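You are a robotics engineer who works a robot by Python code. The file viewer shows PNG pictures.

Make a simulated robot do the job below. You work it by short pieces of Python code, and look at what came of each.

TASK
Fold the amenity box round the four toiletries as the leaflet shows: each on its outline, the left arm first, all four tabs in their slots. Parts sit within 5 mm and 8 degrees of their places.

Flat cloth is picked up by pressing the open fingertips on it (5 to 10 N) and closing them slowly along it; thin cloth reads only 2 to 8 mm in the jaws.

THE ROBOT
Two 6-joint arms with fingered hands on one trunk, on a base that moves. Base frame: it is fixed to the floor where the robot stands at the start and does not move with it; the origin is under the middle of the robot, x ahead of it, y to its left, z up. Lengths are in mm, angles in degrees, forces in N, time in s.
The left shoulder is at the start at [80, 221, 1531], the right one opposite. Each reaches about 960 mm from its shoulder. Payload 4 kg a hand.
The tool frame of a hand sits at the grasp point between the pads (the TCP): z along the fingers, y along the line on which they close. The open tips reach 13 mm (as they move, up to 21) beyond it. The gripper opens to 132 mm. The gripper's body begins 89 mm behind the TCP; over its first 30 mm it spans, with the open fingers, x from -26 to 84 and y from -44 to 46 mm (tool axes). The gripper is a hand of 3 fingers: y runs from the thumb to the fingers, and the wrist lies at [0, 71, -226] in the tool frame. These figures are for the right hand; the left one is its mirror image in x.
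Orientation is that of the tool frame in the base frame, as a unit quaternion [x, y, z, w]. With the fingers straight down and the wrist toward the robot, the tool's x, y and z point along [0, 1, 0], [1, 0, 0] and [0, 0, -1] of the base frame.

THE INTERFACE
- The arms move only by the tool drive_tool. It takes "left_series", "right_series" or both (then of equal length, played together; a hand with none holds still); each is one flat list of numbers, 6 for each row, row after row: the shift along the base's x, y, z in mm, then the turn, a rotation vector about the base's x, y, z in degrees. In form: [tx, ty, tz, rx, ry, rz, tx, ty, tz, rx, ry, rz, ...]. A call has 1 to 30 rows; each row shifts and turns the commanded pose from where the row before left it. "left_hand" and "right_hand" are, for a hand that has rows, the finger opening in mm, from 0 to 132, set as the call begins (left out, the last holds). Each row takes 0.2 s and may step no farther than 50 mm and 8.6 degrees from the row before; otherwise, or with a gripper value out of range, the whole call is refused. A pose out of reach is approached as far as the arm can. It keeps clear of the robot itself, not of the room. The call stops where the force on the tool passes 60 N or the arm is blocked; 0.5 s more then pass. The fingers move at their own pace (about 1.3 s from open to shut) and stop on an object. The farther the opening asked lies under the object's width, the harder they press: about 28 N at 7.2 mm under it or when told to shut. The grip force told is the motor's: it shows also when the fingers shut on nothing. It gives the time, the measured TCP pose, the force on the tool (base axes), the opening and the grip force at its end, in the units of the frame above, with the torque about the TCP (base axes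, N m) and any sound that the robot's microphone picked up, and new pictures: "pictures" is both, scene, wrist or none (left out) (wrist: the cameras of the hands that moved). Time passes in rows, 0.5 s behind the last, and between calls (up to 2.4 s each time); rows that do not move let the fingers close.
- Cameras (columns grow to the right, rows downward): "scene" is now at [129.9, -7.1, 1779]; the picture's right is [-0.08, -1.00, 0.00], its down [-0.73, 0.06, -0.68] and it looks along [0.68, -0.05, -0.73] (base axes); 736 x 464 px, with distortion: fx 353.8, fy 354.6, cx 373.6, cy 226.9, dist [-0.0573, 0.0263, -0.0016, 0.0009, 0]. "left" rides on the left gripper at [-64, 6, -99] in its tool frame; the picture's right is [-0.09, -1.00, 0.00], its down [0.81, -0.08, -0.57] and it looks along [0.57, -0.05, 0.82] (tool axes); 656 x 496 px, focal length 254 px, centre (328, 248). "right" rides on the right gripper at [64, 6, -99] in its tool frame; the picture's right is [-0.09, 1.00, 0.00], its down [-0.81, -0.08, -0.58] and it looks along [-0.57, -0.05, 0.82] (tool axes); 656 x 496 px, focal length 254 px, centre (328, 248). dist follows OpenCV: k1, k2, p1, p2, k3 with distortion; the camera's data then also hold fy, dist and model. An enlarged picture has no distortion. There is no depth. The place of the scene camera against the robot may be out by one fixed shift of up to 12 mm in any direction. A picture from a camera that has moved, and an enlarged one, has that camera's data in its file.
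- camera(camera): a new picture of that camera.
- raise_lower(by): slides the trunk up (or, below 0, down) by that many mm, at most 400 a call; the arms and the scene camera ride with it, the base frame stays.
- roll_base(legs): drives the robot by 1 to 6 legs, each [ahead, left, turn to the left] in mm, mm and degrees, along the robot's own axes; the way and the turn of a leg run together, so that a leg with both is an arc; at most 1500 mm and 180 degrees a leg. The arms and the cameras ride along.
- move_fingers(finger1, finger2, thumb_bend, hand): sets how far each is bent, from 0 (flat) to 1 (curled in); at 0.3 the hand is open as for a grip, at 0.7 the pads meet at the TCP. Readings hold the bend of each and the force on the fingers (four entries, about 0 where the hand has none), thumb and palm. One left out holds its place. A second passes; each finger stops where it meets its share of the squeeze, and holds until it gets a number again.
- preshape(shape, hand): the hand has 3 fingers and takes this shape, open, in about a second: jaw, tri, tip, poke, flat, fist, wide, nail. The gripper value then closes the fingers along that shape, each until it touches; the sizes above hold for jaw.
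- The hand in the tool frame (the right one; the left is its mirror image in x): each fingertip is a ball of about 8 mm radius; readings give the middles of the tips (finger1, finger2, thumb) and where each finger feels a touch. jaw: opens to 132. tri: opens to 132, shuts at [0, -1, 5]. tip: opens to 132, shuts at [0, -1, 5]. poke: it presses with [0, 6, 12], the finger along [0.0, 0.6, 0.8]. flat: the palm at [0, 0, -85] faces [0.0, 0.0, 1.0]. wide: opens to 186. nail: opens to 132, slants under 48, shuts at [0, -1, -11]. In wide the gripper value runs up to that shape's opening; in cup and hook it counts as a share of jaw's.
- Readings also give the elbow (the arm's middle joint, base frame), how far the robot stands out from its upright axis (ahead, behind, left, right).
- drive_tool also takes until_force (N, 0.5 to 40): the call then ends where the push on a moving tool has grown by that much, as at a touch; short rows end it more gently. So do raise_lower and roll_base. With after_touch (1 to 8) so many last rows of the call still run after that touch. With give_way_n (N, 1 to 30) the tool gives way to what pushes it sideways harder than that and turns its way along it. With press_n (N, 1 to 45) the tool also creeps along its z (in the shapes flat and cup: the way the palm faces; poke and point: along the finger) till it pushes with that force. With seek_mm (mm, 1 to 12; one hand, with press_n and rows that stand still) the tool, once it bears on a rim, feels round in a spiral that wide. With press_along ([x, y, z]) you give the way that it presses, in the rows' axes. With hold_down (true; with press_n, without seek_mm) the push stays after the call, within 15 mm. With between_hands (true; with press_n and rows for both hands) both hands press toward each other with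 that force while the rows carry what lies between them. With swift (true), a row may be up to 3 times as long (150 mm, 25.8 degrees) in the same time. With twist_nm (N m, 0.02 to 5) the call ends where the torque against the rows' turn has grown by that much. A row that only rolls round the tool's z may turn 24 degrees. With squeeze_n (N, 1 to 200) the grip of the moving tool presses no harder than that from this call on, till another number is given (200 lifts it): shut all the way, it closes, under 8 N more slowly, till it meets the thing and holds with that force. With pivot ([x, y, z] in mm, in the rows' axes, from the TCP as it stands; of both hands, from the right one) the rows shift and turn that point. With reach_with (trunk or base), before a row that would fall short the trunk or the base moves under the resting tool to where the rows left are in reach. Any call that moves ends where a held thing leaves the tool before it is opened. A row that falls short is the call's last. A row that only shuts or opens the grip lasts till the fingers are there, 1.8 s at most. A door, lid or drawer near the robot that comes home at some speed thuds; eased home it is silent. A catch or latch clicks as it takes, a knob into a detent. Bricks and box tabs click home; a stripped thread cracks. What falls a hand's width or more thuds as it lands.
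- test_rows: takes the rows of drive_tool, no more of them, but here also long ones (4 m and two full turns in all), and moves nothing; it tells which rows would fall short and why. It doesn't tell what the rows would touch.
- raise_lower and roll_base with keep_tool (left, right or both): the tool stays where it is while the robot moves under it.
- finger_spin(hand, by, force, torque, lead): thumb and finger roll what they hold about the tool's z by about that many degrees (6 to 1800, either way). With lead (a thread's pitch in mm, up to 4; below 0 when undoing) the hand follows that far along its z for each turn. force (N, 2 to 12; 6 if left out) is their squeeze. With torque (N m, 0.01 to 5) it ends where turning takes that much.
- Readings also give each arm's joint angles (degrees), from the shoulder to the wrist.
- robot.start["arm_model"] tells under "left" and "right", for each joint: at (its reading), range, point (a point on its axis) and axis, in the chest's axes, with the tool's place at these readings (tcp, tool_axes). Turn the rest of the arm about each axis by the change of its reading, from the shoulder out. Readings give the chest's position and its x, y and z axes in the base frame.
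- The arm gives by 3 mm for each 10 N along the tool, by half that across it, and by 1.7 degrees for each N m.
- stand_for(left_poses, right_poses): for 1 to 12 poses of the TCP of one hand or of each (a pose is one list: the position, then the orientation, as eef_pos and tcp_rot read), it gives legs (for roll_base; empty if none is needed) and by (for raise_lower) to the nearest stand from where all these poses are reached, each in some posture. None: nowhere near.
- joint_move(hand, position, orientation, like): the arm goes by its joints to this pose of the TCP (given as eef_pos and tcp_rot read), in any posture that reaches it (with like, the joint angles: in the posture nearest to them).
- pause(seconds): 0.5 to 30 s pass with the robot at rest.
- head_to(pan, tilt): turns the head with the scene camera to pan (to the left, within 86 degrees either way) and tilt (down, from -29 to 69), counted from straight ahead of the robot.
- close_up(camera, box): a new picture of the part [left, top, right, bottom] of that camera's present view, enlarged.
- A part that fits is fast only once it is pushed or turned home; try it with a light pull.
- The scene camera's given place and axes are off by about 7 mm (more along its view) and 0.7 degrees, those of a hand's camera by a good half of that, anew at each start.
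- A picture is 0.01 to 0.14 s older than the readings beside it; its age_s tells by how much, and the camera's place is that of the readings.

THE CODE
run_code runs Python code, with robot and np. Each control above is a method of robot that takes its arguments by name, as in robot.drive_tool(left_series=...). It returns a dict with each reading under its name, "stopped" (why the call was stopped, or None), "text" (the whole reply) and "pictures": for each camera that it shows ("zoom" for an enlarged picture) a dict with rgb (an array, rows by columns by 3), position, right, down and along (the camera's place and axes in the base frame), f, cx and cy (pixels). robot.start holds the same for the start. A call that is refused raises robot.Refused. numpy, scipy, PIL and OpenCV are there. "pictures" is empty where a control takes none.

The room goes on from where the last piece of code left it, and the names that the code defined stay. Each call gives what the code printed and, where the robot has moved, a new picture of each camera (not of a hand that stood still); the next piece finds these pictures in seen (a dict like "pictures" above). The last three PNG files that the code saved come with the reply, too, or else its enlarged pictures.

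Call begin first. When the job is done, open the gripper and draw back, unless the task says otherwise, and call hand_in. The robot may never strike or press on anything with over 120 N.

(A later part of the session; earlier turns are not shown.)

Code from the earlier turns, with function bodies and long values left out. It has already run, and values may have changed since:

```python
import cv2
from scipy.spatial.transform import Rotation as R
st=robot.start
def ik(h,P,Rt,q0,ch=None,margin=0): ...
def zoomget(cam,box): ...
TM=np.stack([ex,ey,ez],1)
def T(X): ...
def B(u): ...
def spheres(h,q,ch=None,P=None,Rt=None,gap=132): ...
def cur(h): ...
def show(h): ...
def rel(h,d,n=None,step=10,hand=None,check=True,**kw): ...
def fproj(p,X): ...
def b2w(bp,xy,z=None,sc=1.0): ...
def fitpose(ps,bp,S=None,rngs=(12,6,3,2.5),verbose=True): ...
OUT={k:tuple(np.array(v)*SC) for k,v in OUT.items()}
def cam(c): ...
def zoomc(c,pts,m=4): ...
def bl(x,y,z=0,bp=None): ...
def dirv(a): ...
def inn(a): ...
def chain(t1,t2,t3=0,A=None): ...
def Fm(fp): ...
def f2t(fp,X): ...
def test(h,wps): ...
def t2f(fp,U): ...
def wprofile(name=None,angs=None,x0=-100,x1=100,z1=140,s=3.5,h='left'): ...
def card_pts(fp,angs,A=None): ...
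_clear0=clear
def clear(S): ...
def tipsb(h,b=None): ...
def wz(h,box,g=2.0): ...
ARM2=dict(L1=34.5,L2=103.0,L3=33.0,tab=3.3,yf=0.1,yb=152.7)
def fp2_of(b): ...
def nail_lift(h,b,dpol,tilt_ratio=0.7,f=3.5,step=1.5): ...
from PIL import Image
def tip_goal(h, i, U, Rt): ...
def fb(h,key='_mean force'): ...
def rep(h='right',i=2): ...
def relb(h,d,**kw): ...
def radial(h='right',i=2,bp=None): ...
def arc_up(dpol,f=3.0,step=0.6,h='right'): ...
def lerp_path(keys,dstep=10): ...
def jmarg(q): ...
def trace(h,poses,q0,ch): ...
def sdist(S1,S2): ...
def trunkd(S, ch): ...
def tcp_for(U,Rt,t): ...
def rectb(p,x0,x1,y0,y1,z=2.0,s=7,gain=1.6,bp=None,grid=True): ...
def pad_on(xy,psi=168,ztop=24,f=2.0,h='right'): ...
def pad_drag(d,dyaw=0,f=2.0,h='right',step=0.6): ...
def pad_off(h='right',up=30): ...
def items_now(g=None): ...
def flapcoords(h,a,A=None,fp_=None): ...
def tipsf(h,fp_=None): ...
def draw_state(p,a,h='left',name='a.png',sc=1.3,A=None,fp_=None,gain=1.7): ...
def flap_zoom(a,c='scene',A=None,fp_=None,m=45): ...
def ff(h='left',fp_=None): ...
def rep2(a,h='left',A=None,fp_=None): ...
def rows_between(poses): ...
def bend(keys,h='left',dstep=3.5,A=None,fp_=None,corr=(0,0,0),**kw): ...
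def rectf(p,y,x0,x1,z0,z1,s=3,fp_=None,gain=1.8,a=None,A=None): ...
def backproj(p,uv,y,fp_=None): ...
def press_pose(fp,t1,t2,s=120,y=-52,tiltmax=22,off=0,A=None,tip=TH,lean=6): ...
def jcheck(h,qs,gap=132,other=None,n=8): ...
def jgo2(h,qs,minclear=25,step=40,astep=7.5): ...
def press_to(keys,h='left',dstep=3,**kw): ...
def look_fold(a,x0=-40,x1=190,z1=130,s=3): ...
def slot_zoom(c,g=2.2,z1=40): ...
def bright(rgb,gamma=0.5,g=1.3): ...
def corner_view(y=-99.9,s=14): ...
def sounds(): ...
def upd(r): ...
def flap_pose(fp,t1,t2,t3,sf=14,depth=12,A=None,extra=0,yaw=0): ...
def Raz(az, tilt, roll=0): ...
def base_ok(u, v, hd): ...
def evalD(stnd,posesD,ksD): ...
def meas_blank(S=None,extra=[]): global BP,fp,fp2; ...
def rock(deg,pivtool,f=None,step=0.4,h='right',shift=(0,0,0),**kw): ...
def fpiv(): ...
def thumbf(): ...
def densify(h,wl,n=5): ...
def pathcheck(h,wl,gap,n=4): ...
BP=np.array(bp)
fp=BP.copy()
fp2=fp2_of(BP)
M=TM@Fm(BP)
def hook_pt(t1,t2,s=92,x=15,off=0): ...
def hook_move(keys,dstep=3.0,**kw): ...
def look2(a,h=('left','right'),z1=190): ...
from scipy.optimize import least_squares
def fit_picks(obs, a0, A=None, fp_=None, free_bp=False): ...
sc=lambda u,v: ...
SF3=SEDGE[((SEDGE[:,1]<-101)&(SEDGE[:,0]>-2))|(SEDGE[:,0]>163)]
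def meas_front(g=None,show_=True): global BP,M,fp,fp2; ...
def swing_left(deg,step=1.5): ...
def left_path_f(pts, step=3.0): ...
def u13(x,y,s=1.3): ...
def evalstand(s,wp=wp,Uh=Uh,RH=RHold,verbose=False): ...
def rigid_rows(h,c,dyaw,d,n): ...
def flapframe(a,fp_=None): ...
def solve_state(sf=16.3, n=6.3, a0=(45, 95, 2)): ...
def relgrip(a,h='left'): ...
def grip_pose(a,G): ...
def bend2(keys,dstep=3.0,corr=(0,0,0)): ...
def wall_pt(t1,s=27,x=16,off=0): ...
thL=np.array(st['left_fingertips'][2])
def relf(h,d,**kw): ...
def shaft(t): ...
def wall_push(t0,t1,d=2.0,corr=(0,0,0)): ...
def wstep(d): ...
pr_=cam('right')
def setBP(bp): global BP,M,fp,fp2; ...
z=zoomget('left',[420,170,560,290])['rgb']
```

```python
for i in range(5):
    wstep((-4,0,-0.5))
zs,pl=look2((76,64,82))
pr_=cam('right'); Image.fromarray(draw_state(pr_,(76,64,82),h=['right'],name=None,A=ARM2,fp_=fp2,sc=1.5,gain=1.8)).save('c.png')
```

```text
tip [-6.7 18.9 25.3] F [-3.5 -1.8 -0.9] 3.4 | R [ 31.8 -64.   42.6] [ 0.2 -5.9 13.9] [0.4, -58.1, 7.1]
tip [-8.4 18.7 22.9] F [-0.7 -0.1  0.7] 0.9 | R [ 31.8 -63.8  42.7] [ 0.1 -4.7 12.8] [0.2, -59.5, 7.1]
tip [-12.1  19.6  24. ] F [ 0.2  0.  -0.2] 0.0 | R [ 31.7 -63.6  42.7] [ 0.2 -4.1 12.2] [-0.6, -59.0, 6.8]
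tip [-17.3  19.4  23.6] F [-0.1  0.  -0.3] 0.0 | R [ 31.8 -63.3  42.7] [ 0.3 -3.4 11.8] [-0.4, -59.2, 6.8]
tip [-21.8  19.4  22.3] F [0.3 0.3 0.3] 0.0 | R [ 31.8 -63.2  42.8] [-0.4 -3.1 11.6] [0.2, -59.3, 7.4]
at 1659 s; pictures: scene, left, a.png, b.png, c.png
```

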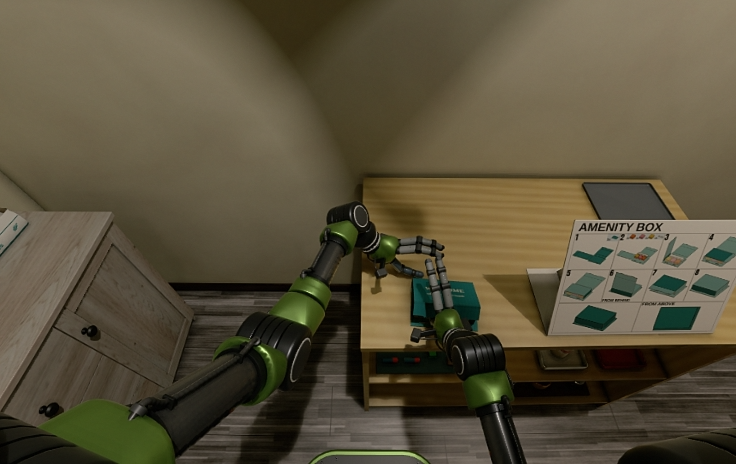

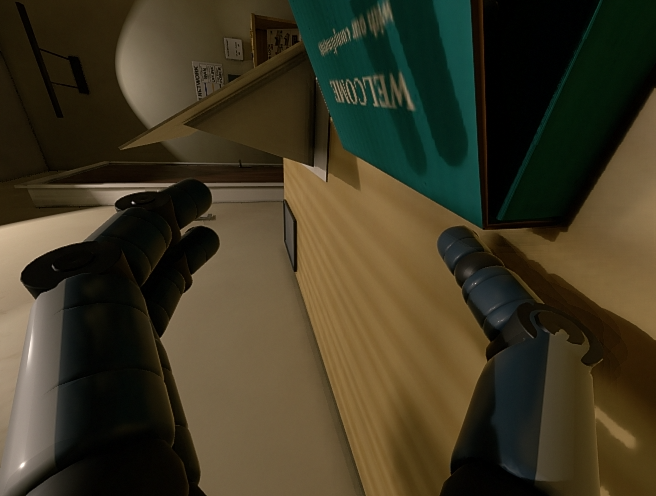

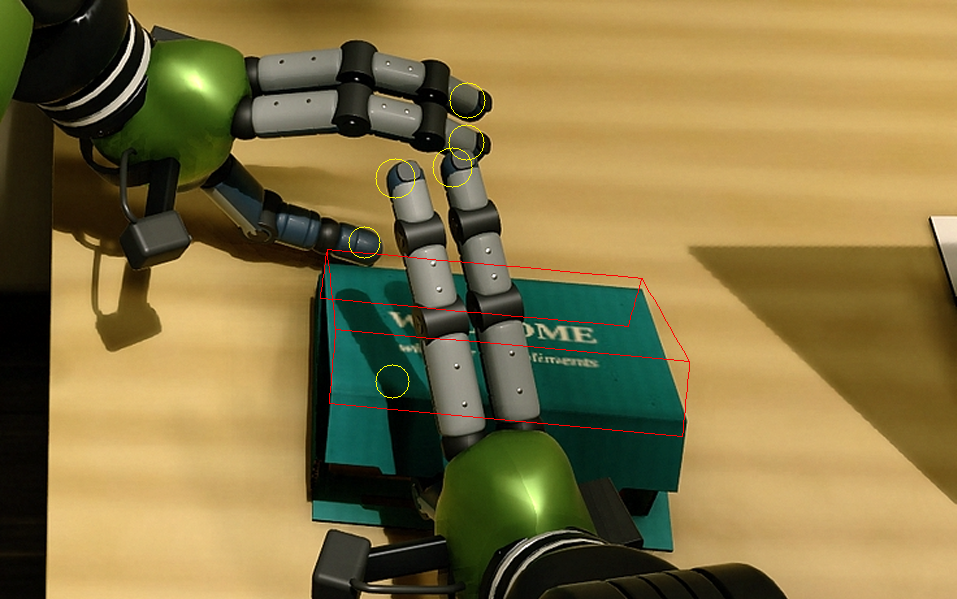

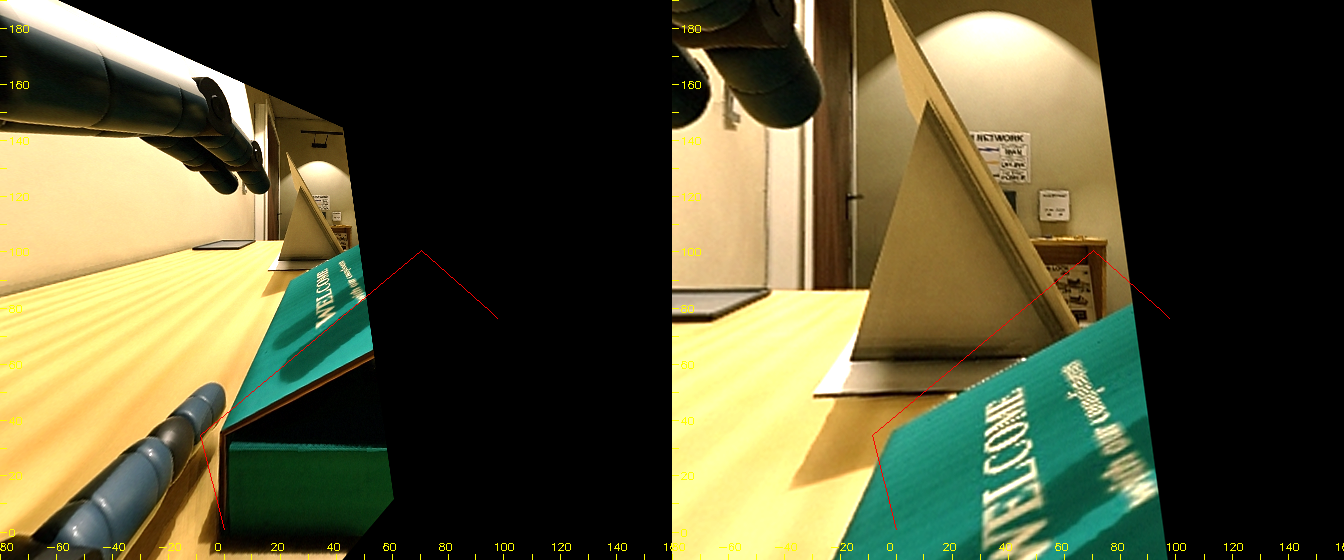

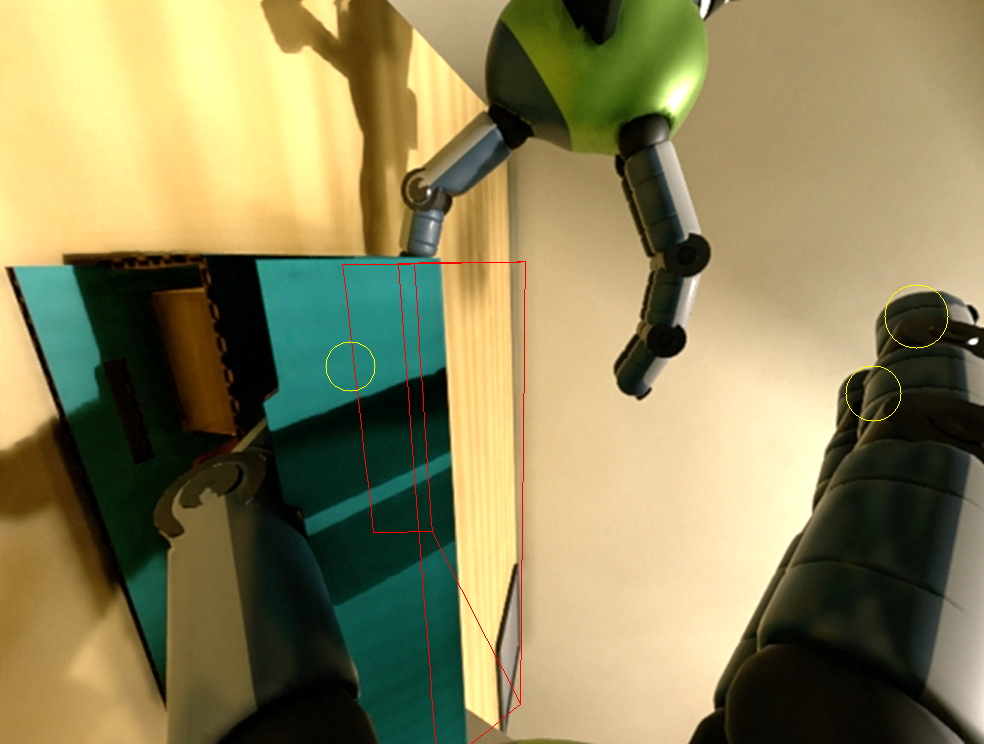

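```python
relf('left',(-15,0,30),step=8)
for i in range(5):
    rel('right',(0,0,4 if i<2 else 2),step=1.5,check=False); upd(robot.pause(seconds=0.5)); rep('right')
    if st['right_finger forces'][4]<0.4 and tipsb('right')[2][2]>43.5: break
```

```text
tip [32.5, -63.4, 42.0] F [-0.56, -1.54, 7.61] ff [0.1, 0.1, 0.0, 0.0, 7.9, 0.0] touch [None, None, [0.4, -61.0, 5.3]] tiptool [0.0, -52.0, 4.7]
tip [31.2, -63.4, 42.4] F [-0.95, 0.08, 4.18] ff [0.1, 0.0, 0.0, 0.0, 4.7, 0.0] touch [None, None, [-0.6, -64.2, 7.6]] tiptool [0.6, -55.2, 4.9]
tip [32.7, -62.2, 42.0] F [-0.88, 1.42, 3.43] ff [0.0, 0.0, 0.0, 0.0, 3.6, 0.0] touch [None, None, [0.4, -65.1, 7.1]] tiptool [-0.4, -56.7, 5.3]
tip [32.5, -62.8, 43.7] F [0.83, 1.15, 2.49] ff [0.0, 0.0, 0.0, 0.1, 3.0, 0.1] touch [None, None, [-0.1, -65.7, 7.1]] tiptool [0.3, -57.5, 4.2]
tip [32.4, -66.4, 42.7] F [0.49, 0.71, 1.07] ff [0.0, 0.0, 0.0, 0.0, 1.8, 0.0] touch [None, None, [0.5, -67.6, 6.3]] tiptool [0.1, -59.5, 3.4]
at 1666 s; pictures: scene, right, left
```

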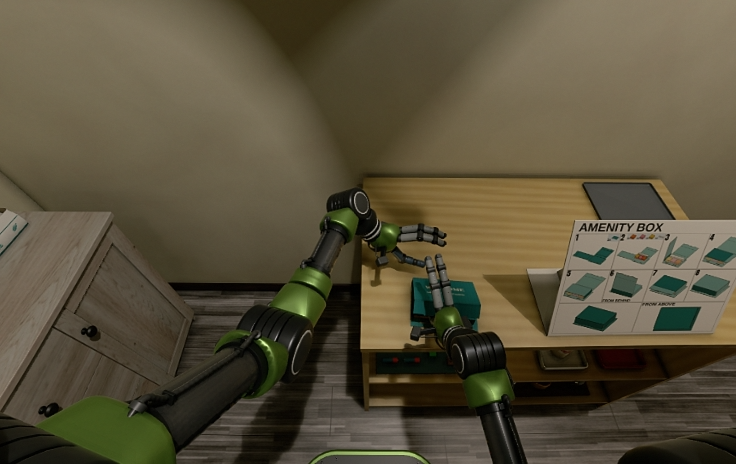

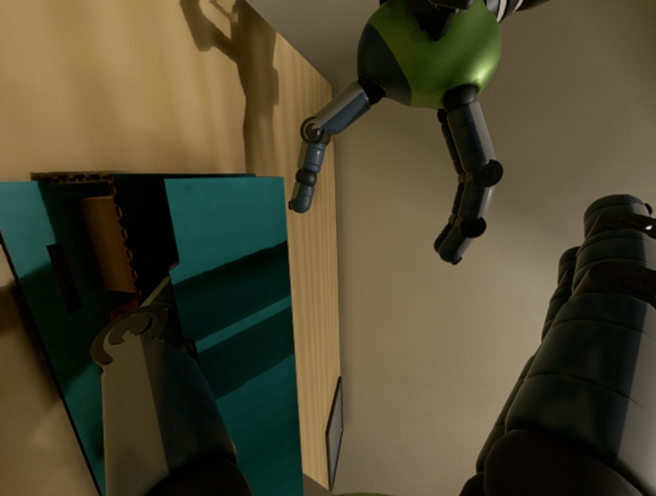

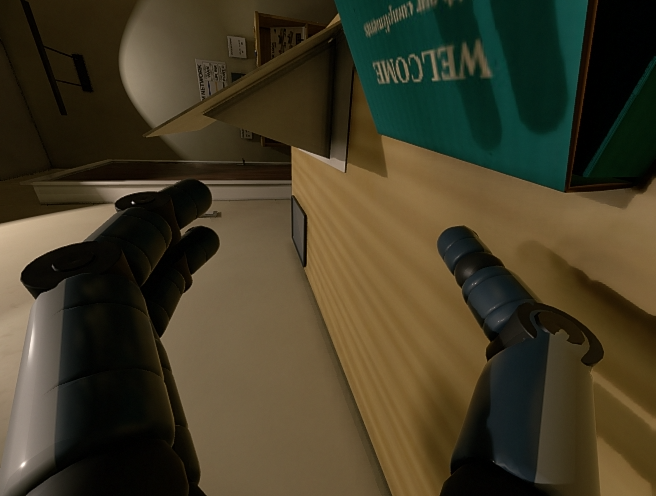

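```python
rel('right',(0,0,4),step=1.5,check=False); upd(robot.pause(seconds=0.5)); rep('right')
for i in range(2):
    relb('right',(1,-10,0),step=2,check=False); upd(robot.pause(seconds=0.5)); rep('right')
zs,pl=look2((88,62,81))
pr_=cam('right'); Image.fromarray(draw_state(pr_,(88,62,81),h=['right'],name=None,A=ARM2,fp_=fp2,sc=1.5,gain=1.8)).save('c.png')
```

```text
tip [32.3, -64.5, 46.0] F [-0.35, 0.23, -0.69] ff [0.0, 0.0, 0.1, 0.1, 0.1, 0.0] touch None tiptool [0.5, -60.1, 3.8]
tip [33.5, -75.6, 44.7] F [-0.23, -0.1, 0.07] ff [0.0, 0.1, 0.0, 0.0, 0.3, 0.1] touch None tiptool [0.5, -60.1, 3.8]
tip [36.6, -85.5, 43.9] F [0.13, -0.08, -0.18] ff [0.0, 0.0, 0.1, 0.0, 0.1, 0.0] touch None tiptool [0.5, -60.1, 3.8]
at 1672 s; pictures: scene, right, a.png, b.png, c.png
```

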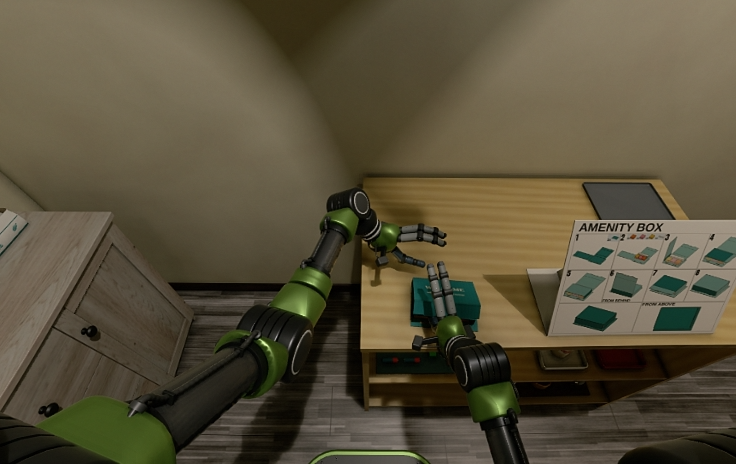

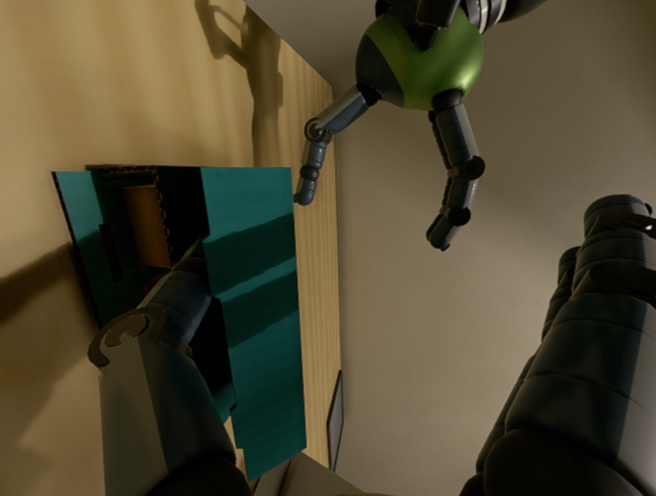

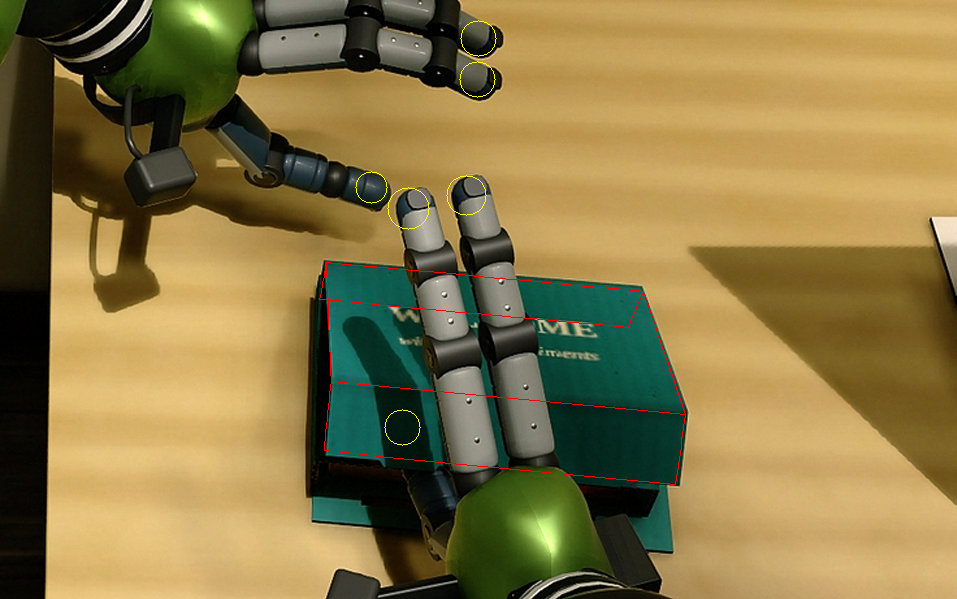

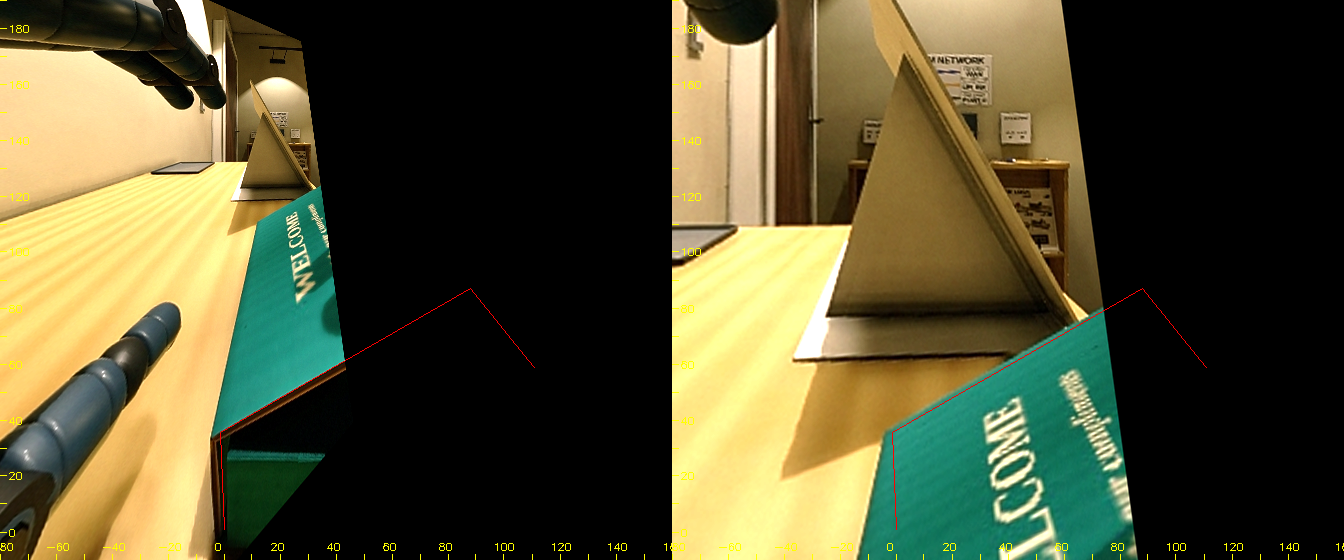

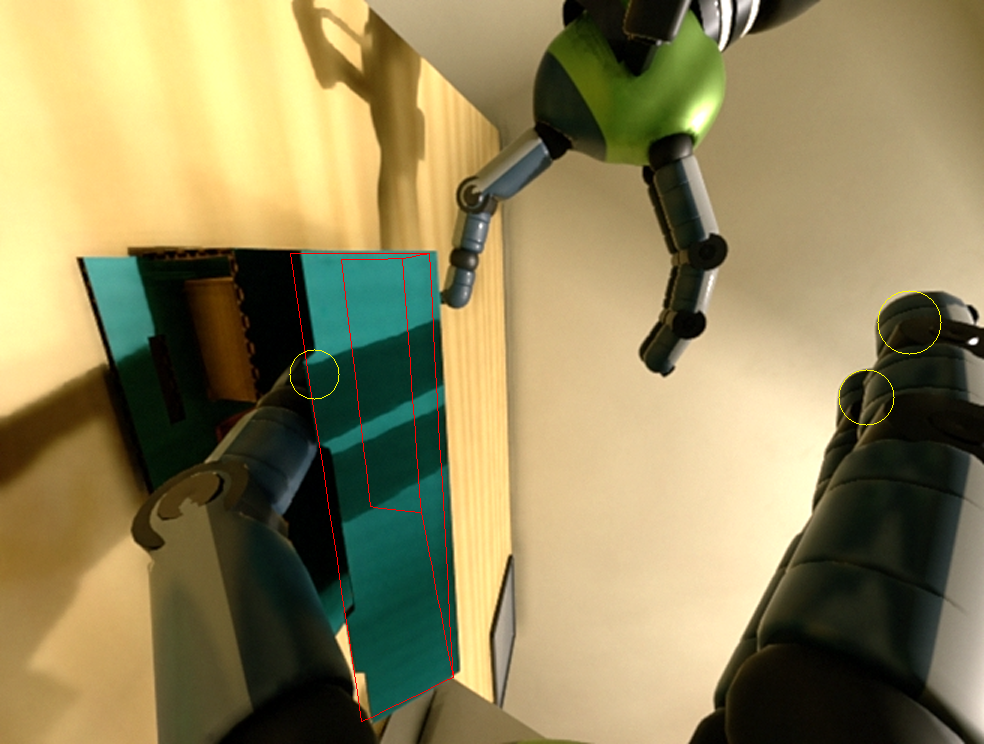

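```python
relb('right',(2,-25,1.5),step=4,check=False); upd(robot.pause(seconds=0.5)); rep('right')
print(test('right',[(cur('right')[0]+Fm(BP)@np.array([30,-55,0]),cur('right')[1])]))
relb('right',(5,-30,0),step=6)
relb('right',(25,-25,0),step=10); upd(robot.pause(seconds=0.5)); rep('right'); show('right')
z=meas_front(); print(BP)
```

```text
tip [35.9, -110.9, 46.0] F [-0.31, 0.12, 0.08] ff [0.0, 0.1, 0.0, 0.0, 0.0, 0.0] touch None tiptool [0.5, -60.1, 3.8]
(1, 'every row is in reach')
tip [65.7, -165.5, 46.6] F [0.18, -0.29, 0.13] ff [0.0, 0.1, 0.0, 0.0, 0.1, 0.1] touch None tiptool [0.5, -60.1, 3.8]
right U [178.36  -0.98 926.3 ] z [-0.239, 0.946, -0.22] y [-0.054, 0.213, 0.976] F [-0.68 -0.23  0.3 ] gap 150.8 grip 0.1 stop None q [-6.0, -41.0, 0.0, 129.0, 7.0, -51.0, -12.0]
blank [134.75, 160.05, -4.98] n 38 med 0.17
[134.75 160.05  -4.98]
at 1678 s; pictures: scene, right, c.png
```

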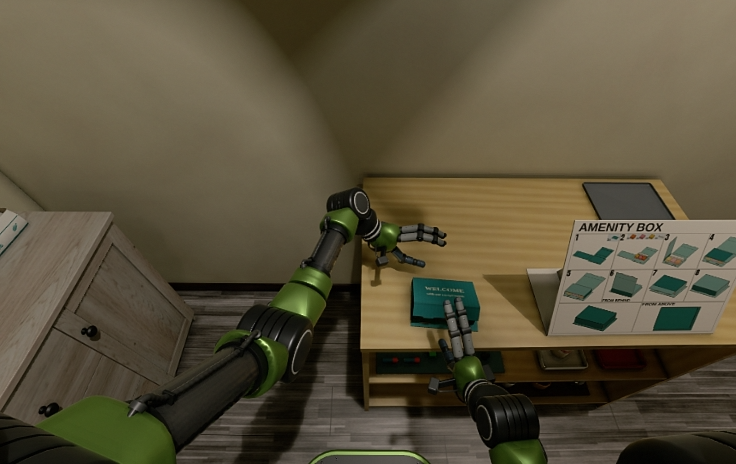

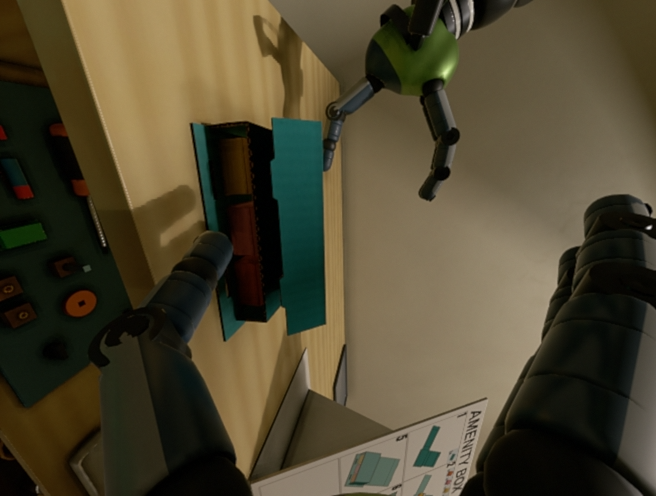

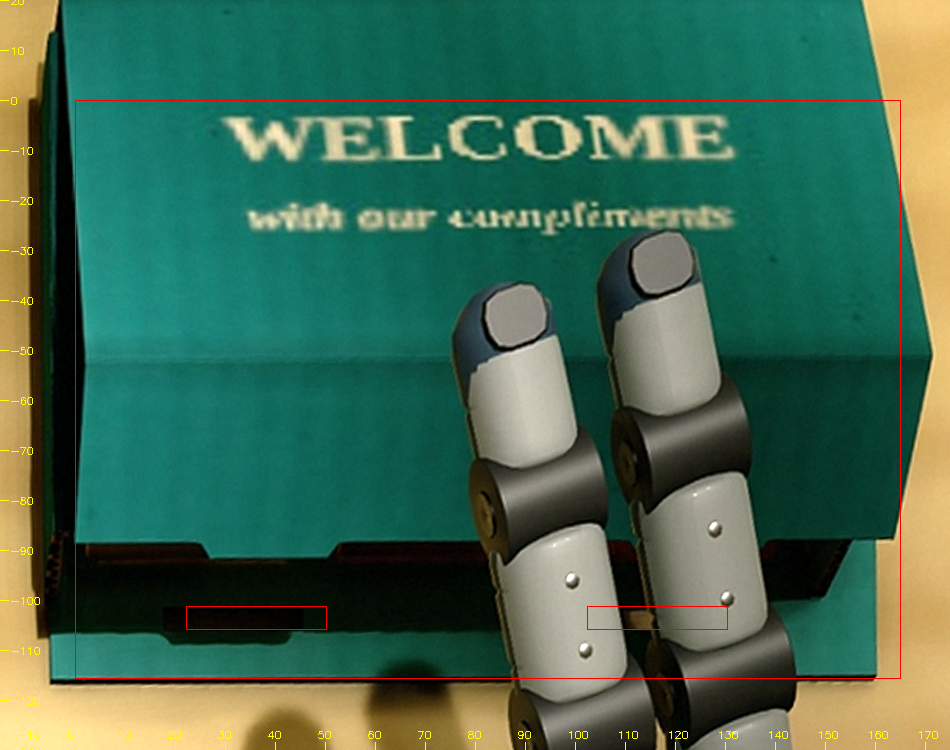

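```python
print(SF3); print(OUT)
setBP((129.8,160.5,-5.0))
zr=zoomc('right',b2w(BP,[(-5,-118,0),(168,-118,0),(168,-85,35),(-5,-85,35)]))
im=bright(zr['rgb'],0.5,1.8)
Image.fromarray(np.rot90(im).copy()).resize((int(im.shape[0]*1.8),int(im.shape[1]*1.8)),Image.BICUBIC).save('a.png')
```

```text
[[   3.31 -115.65    0.     -1.      0.  ]
 [   7.31 -115.65    0.     -1.      0.  ]
 [  11.31 -115.65    0.     -1.      0.  ]
 [  15.31 -115.65    0.     -1.      0.  ]
 [  19.31 -115.65    0.     -1.      0.  ]
 [  23.31 -115.65    0.     -1.      0.  ]
 [  27.31 -115.65    0.     -1.      0.  ]
 [  31.31 -115.65    0.     -1.      0.  ]
 [  35.31 -115.65    0.     -1.      0.  ]
 [  39.31 -115.65    0.     -1.      0.  ]
 [  43.31 -115.65    0.     -1.      0.  ]
 [  47.31 -115.65    0.     -1.      0.  ]
 [  51.31 -115.65    0.     -1.      0.  ]
 [  55.31 -115.65    0.     -1.      0.  ]
 [  59.31 -115.65    0.     -1.      0.  ]
 [  63.31 -115.65    0.     -1.      0.  ]
 [  67.31 -115.65    0.     -1.      0.  ]
 [  71.31 -115.65    0.     -1.      0.  ]
 [  75.31 -115.65    0.     -1.      0.  ]
 [  79.31 -115.65    0.     -1.      0.  ]
 [  83.31 -115.65    0.     -1.      0.  ]
 [  87.31 -115.65    0.     -1.      0.  ]
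 [  91.31 -115.65    0.     -1.      0.  ]
 [  95.31 -115.65    0.     -1.      0.  ]
 [  99.31 -115.65    0.     -1.      0.  ]
 [ 103.31 -115.65    0.     -1.      0.  ]
 [ 107.31 -115.65    0.     -1.      0.  ]
 [ 111.31 -115.65    0.     -1.      0.  ]
 [ 115.31 -115.65    0.     -1.      0.  ]
 [ 119.31 -115.65    0.     -1.      0.  ]
 [ 123.31 -115.65    0.     -1.      0.  ]
 [ 127.31 -115.65    0.     -1.      0.  ]
 [ 131.31 -115.65    0.     -1.      0.  ]
 [ 135.31 -115.65    0.     -1.      0.  ]
 [ 139.31 -115.65    0.     -1.      0.  ]
 [ 143.31 -115.65    0.     -1.      0.  ]
 [ 147.31 -115.65    0.     -1.      0.  ]
 [ 151.31 -115.65    0.     -1.      0.  ]
 [ 155.31 -115.65    0.     -1.      0.  ]
 [ 159.31 -115.65    0.     -1.      0.  ]
 [ 165.12 -112.65    1.     -0.      0.  ]
 [ 165.12 -108.65    1.     -0.      0.  ]
 [ 165.12 -104.65    1.     -0.      0.  ]
 [ 165.12 -100.65    1.     -0.      0.  ]
 [ 165.12  -96.65    1.     -0.      0.  ]
 [ 165.12  -92.65    1.     -0.      0.  ]
 [ 165.12  -88.65    1.     -0.      0.  ]
 [ 165.12  -84.65    1.     -0.      0.  ]
 [ 165.12  -80.65    1.     -0.      0.  ]
 [ 165.12  -76.65    1.     -0.      0.  ]
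 [ 165.12  -72.65    1.     -0.      0.  ]
 [ 165.12  -68.65    1.     -0.      0.  ]
 [ 165.12  -64.65    1.     -0.      0.  ]
 [ 165.12  -60.65    1.     -0.      0.  ]
 [ 165.12  -56.65    1.     -0.      0.  ]
 [ 165.12  -52.65    1.     -0.      0.  ]
 [ 165.12  -48.65    1.     -0.      0.  ]
 [ 165.12  -44.65    1.     -0.      0.  ]
 [ 165.12  -40.65    1.     -0.      0.  ]
 [ 165.12  -36.65    1.     -0.      0.  ]
 [ 165.12  -32.65    1.     -0.      0.  ]
 [ 165.12  -28.65    1.     -0.      0.  ]
 [ 165.12  -24.65    1.     -0.      0.  ]
 [ 165.12  -20.65    1.     -0.      0.  ]
 [ 165.12  -16.65    1.     -0.      0.  ]
 [ 165.12  -12.65    1.     -0.      0.  ]
 [ 165.12   -8.65    1.     -0.      0.  ]
 [ 165.12   -4.65    1.     -0.      0.  ]
 [   0.31 -103.78   -1.     -0.      0.  ]
 [   0.31 -107.78   -1.     -0.      0.  ]
 [   0.31 -111.78   -1.     -0.      0.  ]]
{'white': (np.float64(77.16495484741611), np.float64(-21.581755181599227), np.float64(134.17336476107445), np.float64(21.988958109553934)), 'yellow': (np.float64(29.216810080749898), np.float64(-69.83530214423146), np.float64(37.76807156779865), np.float64(43.570713291153155)), 'pink': (np.float64(77.36855631139346), np.float64(-69.83530214423146), np.float64(37.76807156779865), np.float64(43.570713291153155)), 'orange': (np.float64(125.52030254203702), np.float64(-69.83530214423146), np.float64(37.76807156779865), np.float64(43.570713291153155))}
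at 1678 s; pictures: a.png
```

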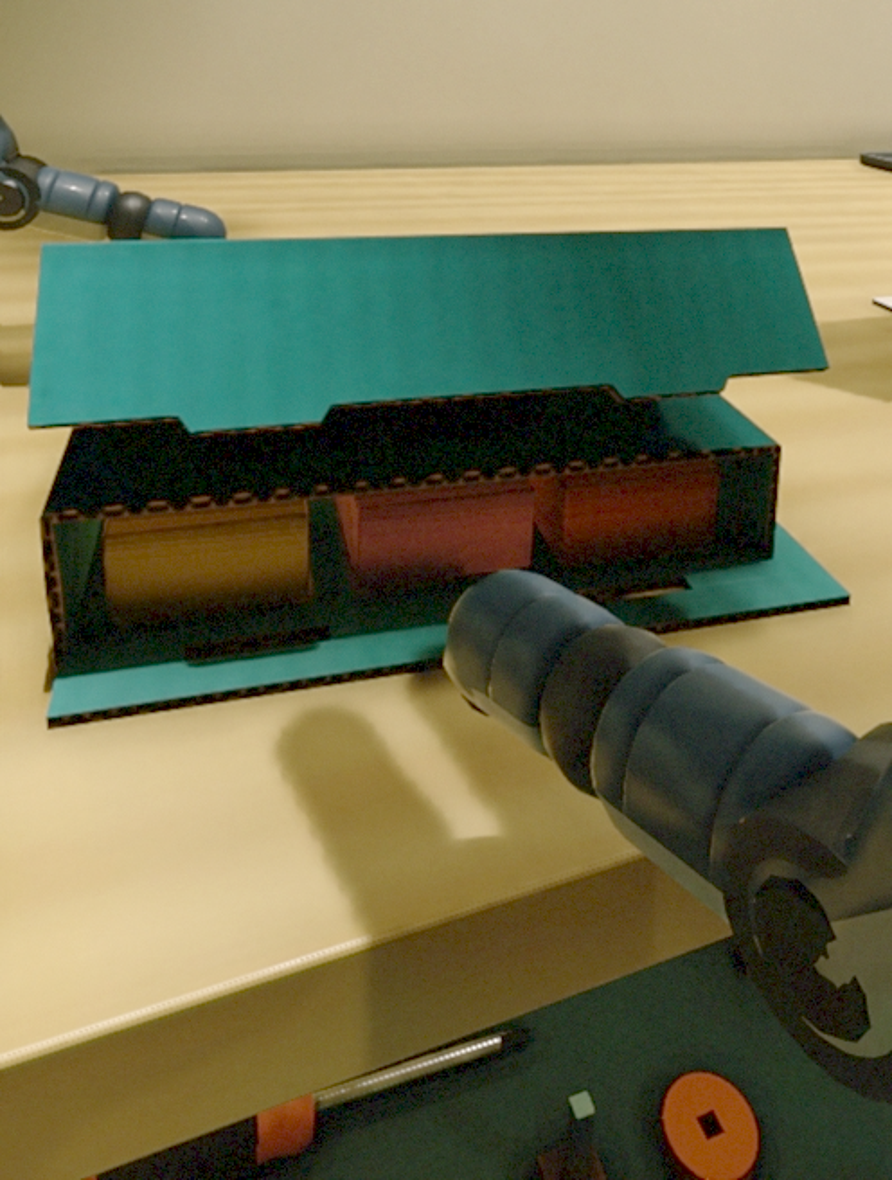

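```python
SF4=SF3[(SF3[:,1]<-103)]
def meas_front2(show_=False):
    z=zoomc('scene',b2w(BP,[(-15,-130,0),(180,-130,0),(180,20,0),(-15,20,0)]))
    setBP(fitpose([z],BP,S=SF4,rngs=(4,2.5,2)))
    if show_:
        im=rectb(z,-15,175,-130,-70,s=6,gain=2.4)
        cv2.rectangle(im,(15*6,-70*6),(int((165.1+15)*6),int((-70+115.6)*6)),(255,0,0),1)
        for x0,x1 in ((22.3,50.3),(102.4,130.4)): cv2.rectangle(im,(int((x0+15)*6),int((-70+101.3)*6)),(int((x1+15)*6),int((-70+105.9)*6)),(255,0,0),1)
        Image.fromarray(im).save('c.png')
    return z
zr1=zr
t=test('right',[(cur('right')[0]+Fm(BP)@np.array([45,5,-10]),cur('right')[1])]); print(t)
if 'every row' in t[1]: relb('right',(45,5,-10),step=12)
else: relb('right',(20,5,-10),step=12)
upd(robot.pause(seconds=0.5)); rep('right'); show('right')
zr2=zoomc('right',b2w(BP,[(-5,-118,0),(168,-118,0),(168,-85,35),(-5,-85,35)]))
im=bright(zr2['rgb'],0.5,1.8)
Image.fromarray(np.rot90(im).copy()).resize((int(im.shape[0]*1.8),int(im.shape[1]*1.8)),Image.BICUBIC).save('a.png')
z=meas_front2(True); print(BP)
```

```text
(1, "right hand would fall short: row 1 (row 1: the arm would meet the robot's body; short by 13.0 mm and 0.0 degrees; the last pose is in reach with the trunk moved by 150.0 mm; with reach_with the robot looks for a place from which t")
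tip [87.8, -161.8, 38.1] F [-0.04, 0.27, 0.01] ff [0.1, 0.1, 0.1, 0.0, 0.0, 0.1] touch None tiptool [0.5, -60.1, 3.8]
right U [201.28   0.97 917.8 ] z [-0.239, 0.946, -0.22] y [-0.054, 0.213, 0.976] F [-0.74 -0.31  0.2 ] gap 150.8 grip 0.0 stop None q [5.0, -40.0, 0.0, 127.0, 15.0, -52.0, -25.0]
blank [128.71, 160.31, -4.66] n 27 med 0.01
[128.71 160.31  -4.66]
at 1679 s; pictures: scene, right, a.png, c.png
```

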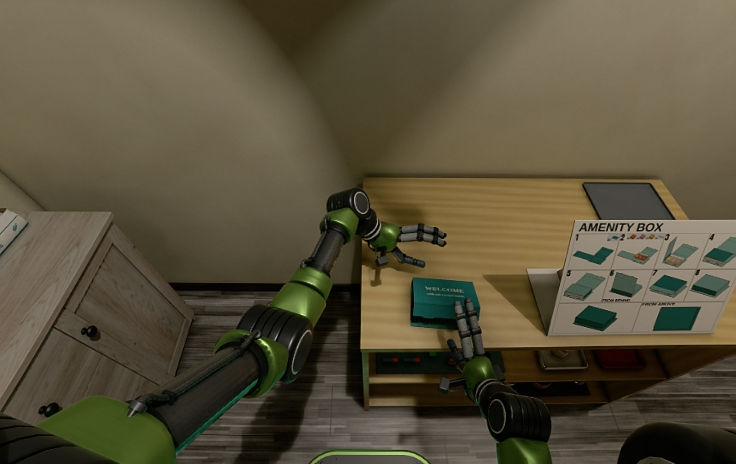

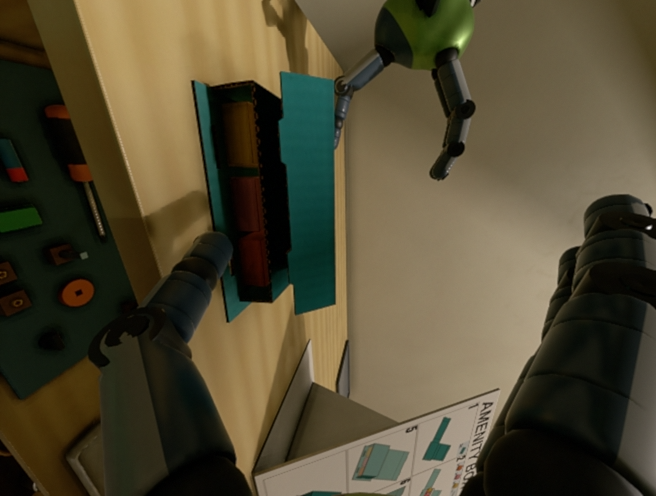

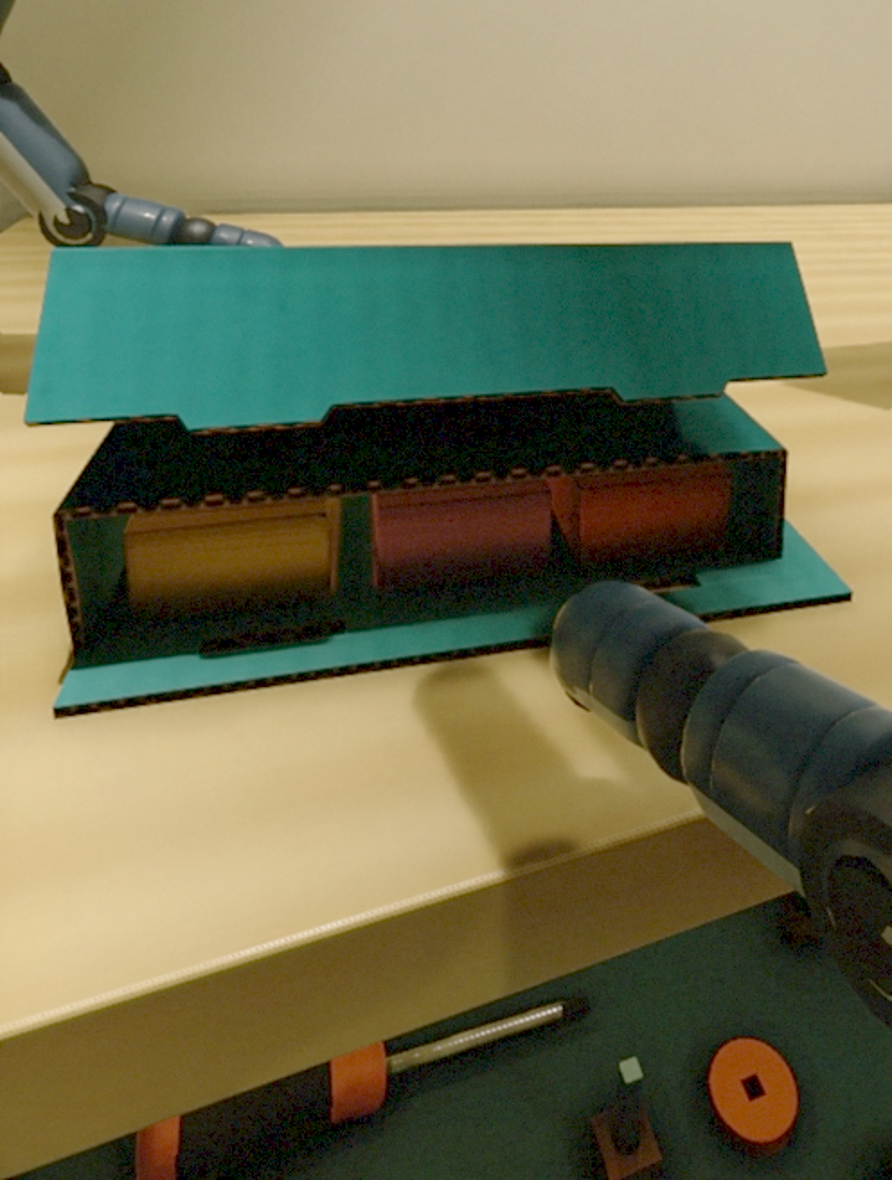

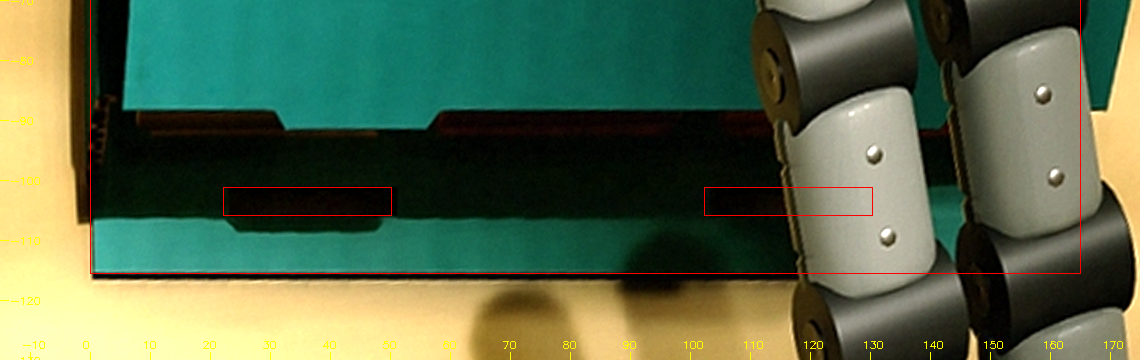

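```python
def unrot(p,c,r,s=1.8):
    W=p['rgb'].shape[1]; j=(c+0.5)/s-0.5; i=(r+0.5)/s-0.5
    return (W-1-i,j)
refs=[(0.3,-115.6,2),(165.1,-115.6,2),(-1,-99.9,33),(154,-99.9,33),(22.3,-105.9,2),(50.3,-105.9,2)]
P1=[(48,717),(850,595),(42,515),(781,445),(186,665),(331,637)]
P2=[(53,709),(852,593),(53,514),(787,450),(200,658),(346,631)]
def camfit(p,picks):
    X=np.array([B(bl(*r_)) for r_ in refs]); uv=np.array([unrot(p,*k) for k in picks])
    def mk(x):
        q=dict(p); Q=R.from_rotvec(np.radians(x[3:])).as_matrix(); q['position']=p['position']+x[:3]
        for k in ('right','down','along'): q[k]=Q@p[k]
        return q
    s=least_squares(lambda x:np.r_[(fproj(mk(x),X)-uv).ravel(),0.3*x[:3],1.5*x[3:]],np.zeros(6)); print(np.round(s.x,1),np.round(s.fun[:12],1)); return mk(s.x)
q1=camfit(zr1,P1); q2=camfit(zr2,P2)
def rayb(p,c,r):
    u,v=unrot(p,c,r); d=p['along']+p['right']*(u-p['cx'])/p['f']+p['down']*(v-p['cy'])/p['f']
    return t2f(BP,T(p['position'])),Fm(BP).T@TM.T@d
for nm,(l1,r1,l2,r2) in dict(yellow=((105,565),(308,550),(127,570),(331,555)),pink=((358,545),(532,530),(378,550),(551,535)),orange=((565,520),(718,505),(580,525),(731,510))).items():
    out=[]
    for p,k in ((q1,l1),(q1,r1),(q2,l2),(q2,r2)):
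        o,d=rayb(p,*k); X=o+d*(-91.5-o[1])/d[1]; out.append(X[0])
    print(nm,np.round(out,1),'centre',np.round([(out[0]+out[1])/2-OUT[nm][0],(out[2]+out[3])/2-OUT[nm][0]],1))
ims=[]
for p in (q1,q2):
    p_=dict(p); p_['rgb']=bright(p['rgb'],0.4,3.0)
    im=rectb(p_,-5,170,-118,-65,s=7,gain=1.0)
    for k in ('yellow','pink','orange'):
        x,y,w,h_=OUT[k]; cv2.rectangle(im,(int((x-w/2+5)*7),int((-65-y-h_/2)*7)),(int((x+w/2+5)*7),int((-65-y+h_/2)*7)),(255,255,255),1)
    ims.append(im)
Image.fromarray(np.vstack(ims)).save('b.png')
```

```text
[-2.  -2.7 -0.1 -0.1  0.3  0. ] [-1.   0.1 -0.2 -1.   0.7  1.8  1.5  1.2  1.4 -1.7 -2.3 -0.3]
[-2.4 -1.9  0.8 -0.3  0.5 -0.1] [-1.   0.3  0.2 -1.1  1.1  2.   1.5  1.5  1.  -1.8 -2.7 -1. ]
yellow [ 7.5 47.   7.6 47.6] centre [-2.  -1.6]
pink [57.5 96.9 57.6 97.4] centre [-0.1  0.2]
orange [104.8 144.1 104.5 144.3] centre [-1.1 -1.1]
at 1679 s; pictures: b.png
```

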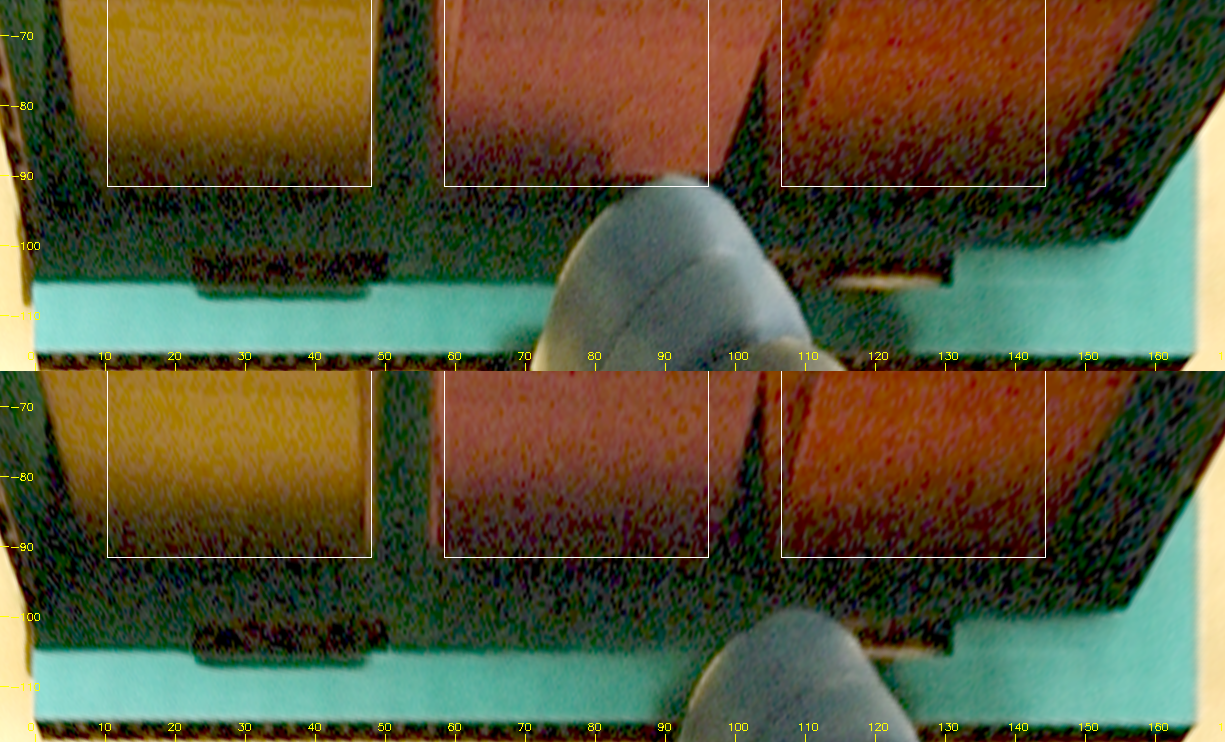

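```python
AR=(87.5,62.5,81)
CARD=np.vstack([card_pts(fp,(90,90,90)),card_pts(fp2,AR,ARM2)])
GAP=28; FT=np.array([0,GAP/2+8.3,5.0]); THT=np.array([0,-GAP/2-9,4.0])
def corner_pose(t1,tot,s=80,x=24,lift=0,back=0,tilt0=45):
    # right hand: fingertips on the top at s, thumb in front of the flap; rigid with the top
    c=chain(t1,tot-t1,0,ARM2); P=c[1]+s*dirv(tot)-(1+8.7+lift)*inn(tot)+np.array([0,x,0])
    b=np.radians(tilt0)
    z=-np.sin(b)*dirv(tot)+np.cos(b)*inn(tot); y=-np.cos(b)*dirv(tot)-np.sin(b)*inn(tot)
    Rf=np.stack([np.cross(y,z),y,z],1); Rt=TM@Fm(fp2)@Rf
    return tcp_for(f2t(fp2,P-back*z),Rt,FT),Rt
RW=Raz(108,75); UL=tcp_for(f2t(fp2,(-10.5,24,13)),RW,thL)
qL,e=ik('left',B(UL),RW,st['left_joint angles']); SL=spheres('left',qL,gap=104); print(np.round(qL),e,jmarg(qL),_clear0(SL))
q=np.array(st['right_joint angles'])
for k in [(87.5,150,85,24,0,50),(87.5,150,85,24,0,0),(90,165,85),(92,180,85),(92,180,80)]:
    U,Rt=corner_pose(*k); q,e=ik('right',B(U),Rt,q); S=spheres('right',q,gap=GAP)
    print(k,np.round(U),np.round(q),round(e,1),round(jmarg(q)),_clear0(S),'arm',round(sdist(S,SL)[0]),'thumb',np.round(t2f(fp2,U+TM.T@Rt@THT),1))
print(np.round(chain(*AR,ARM2),1))
```

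```text
[-17.  36.   0.  43.  36. -81. -97.] 5.025001953610097e-13 34.12678995384144 {'leaf': 271, 'wall': 291, 'table': 0}
(87.5, 150, 85, 24, 0, 50) [144.  56. 954.] [ -16.   -7.    0.  117.    9. -115.   26.] 120.4 0 {'leaf': 279, 'wall': 498, 'table': 50} arm 70 thumb [124.2  24.  123.9]
(87.5, 150, 85, 24, 0, 0) [145.  69. 906.] [ -15.   -2.    0.  107.    9. -115.   23.] 91.4 0 {'leaf': 262, 'wall': 476, 'table': 20} arm 55 thumb [111.3  24.   75.6]
(90, 165, 85) [144.  57. 880.] [ -17.   -6.    0.  114.    4. -115.   23.] 16.9 0 {'leaf': 272, 'wall': 492, 'table': 37} arm 70 thumb [119.3  24.   45.1]
(92, 180, 85) [144.  53. 853.] [-21. -14.   0. 115.  -2. -97.  25.] 0.0 18 {'leaf': 275, 'wall': 505, 'table': 11} arm 82 thumb [118.9  24.   13.9]
(92, 180, 80) [144.  58. 853.] [-21. -13.   0. 115.  -2. -97.  25.] 0.0 18 {'leaf': 274, 'wall': 500, 'table': 11} arm 79 thumb [113.9  24.   13.9]
[[  0.    0.    1. ]
 [ -1.5   0.   35.5]
 [ 87.7   0.   87. ]
 [108.5   0.   61.3]
 [110.5   0.   58.8]]
at 1679 s; pictures: none, as the robot has not moved
```

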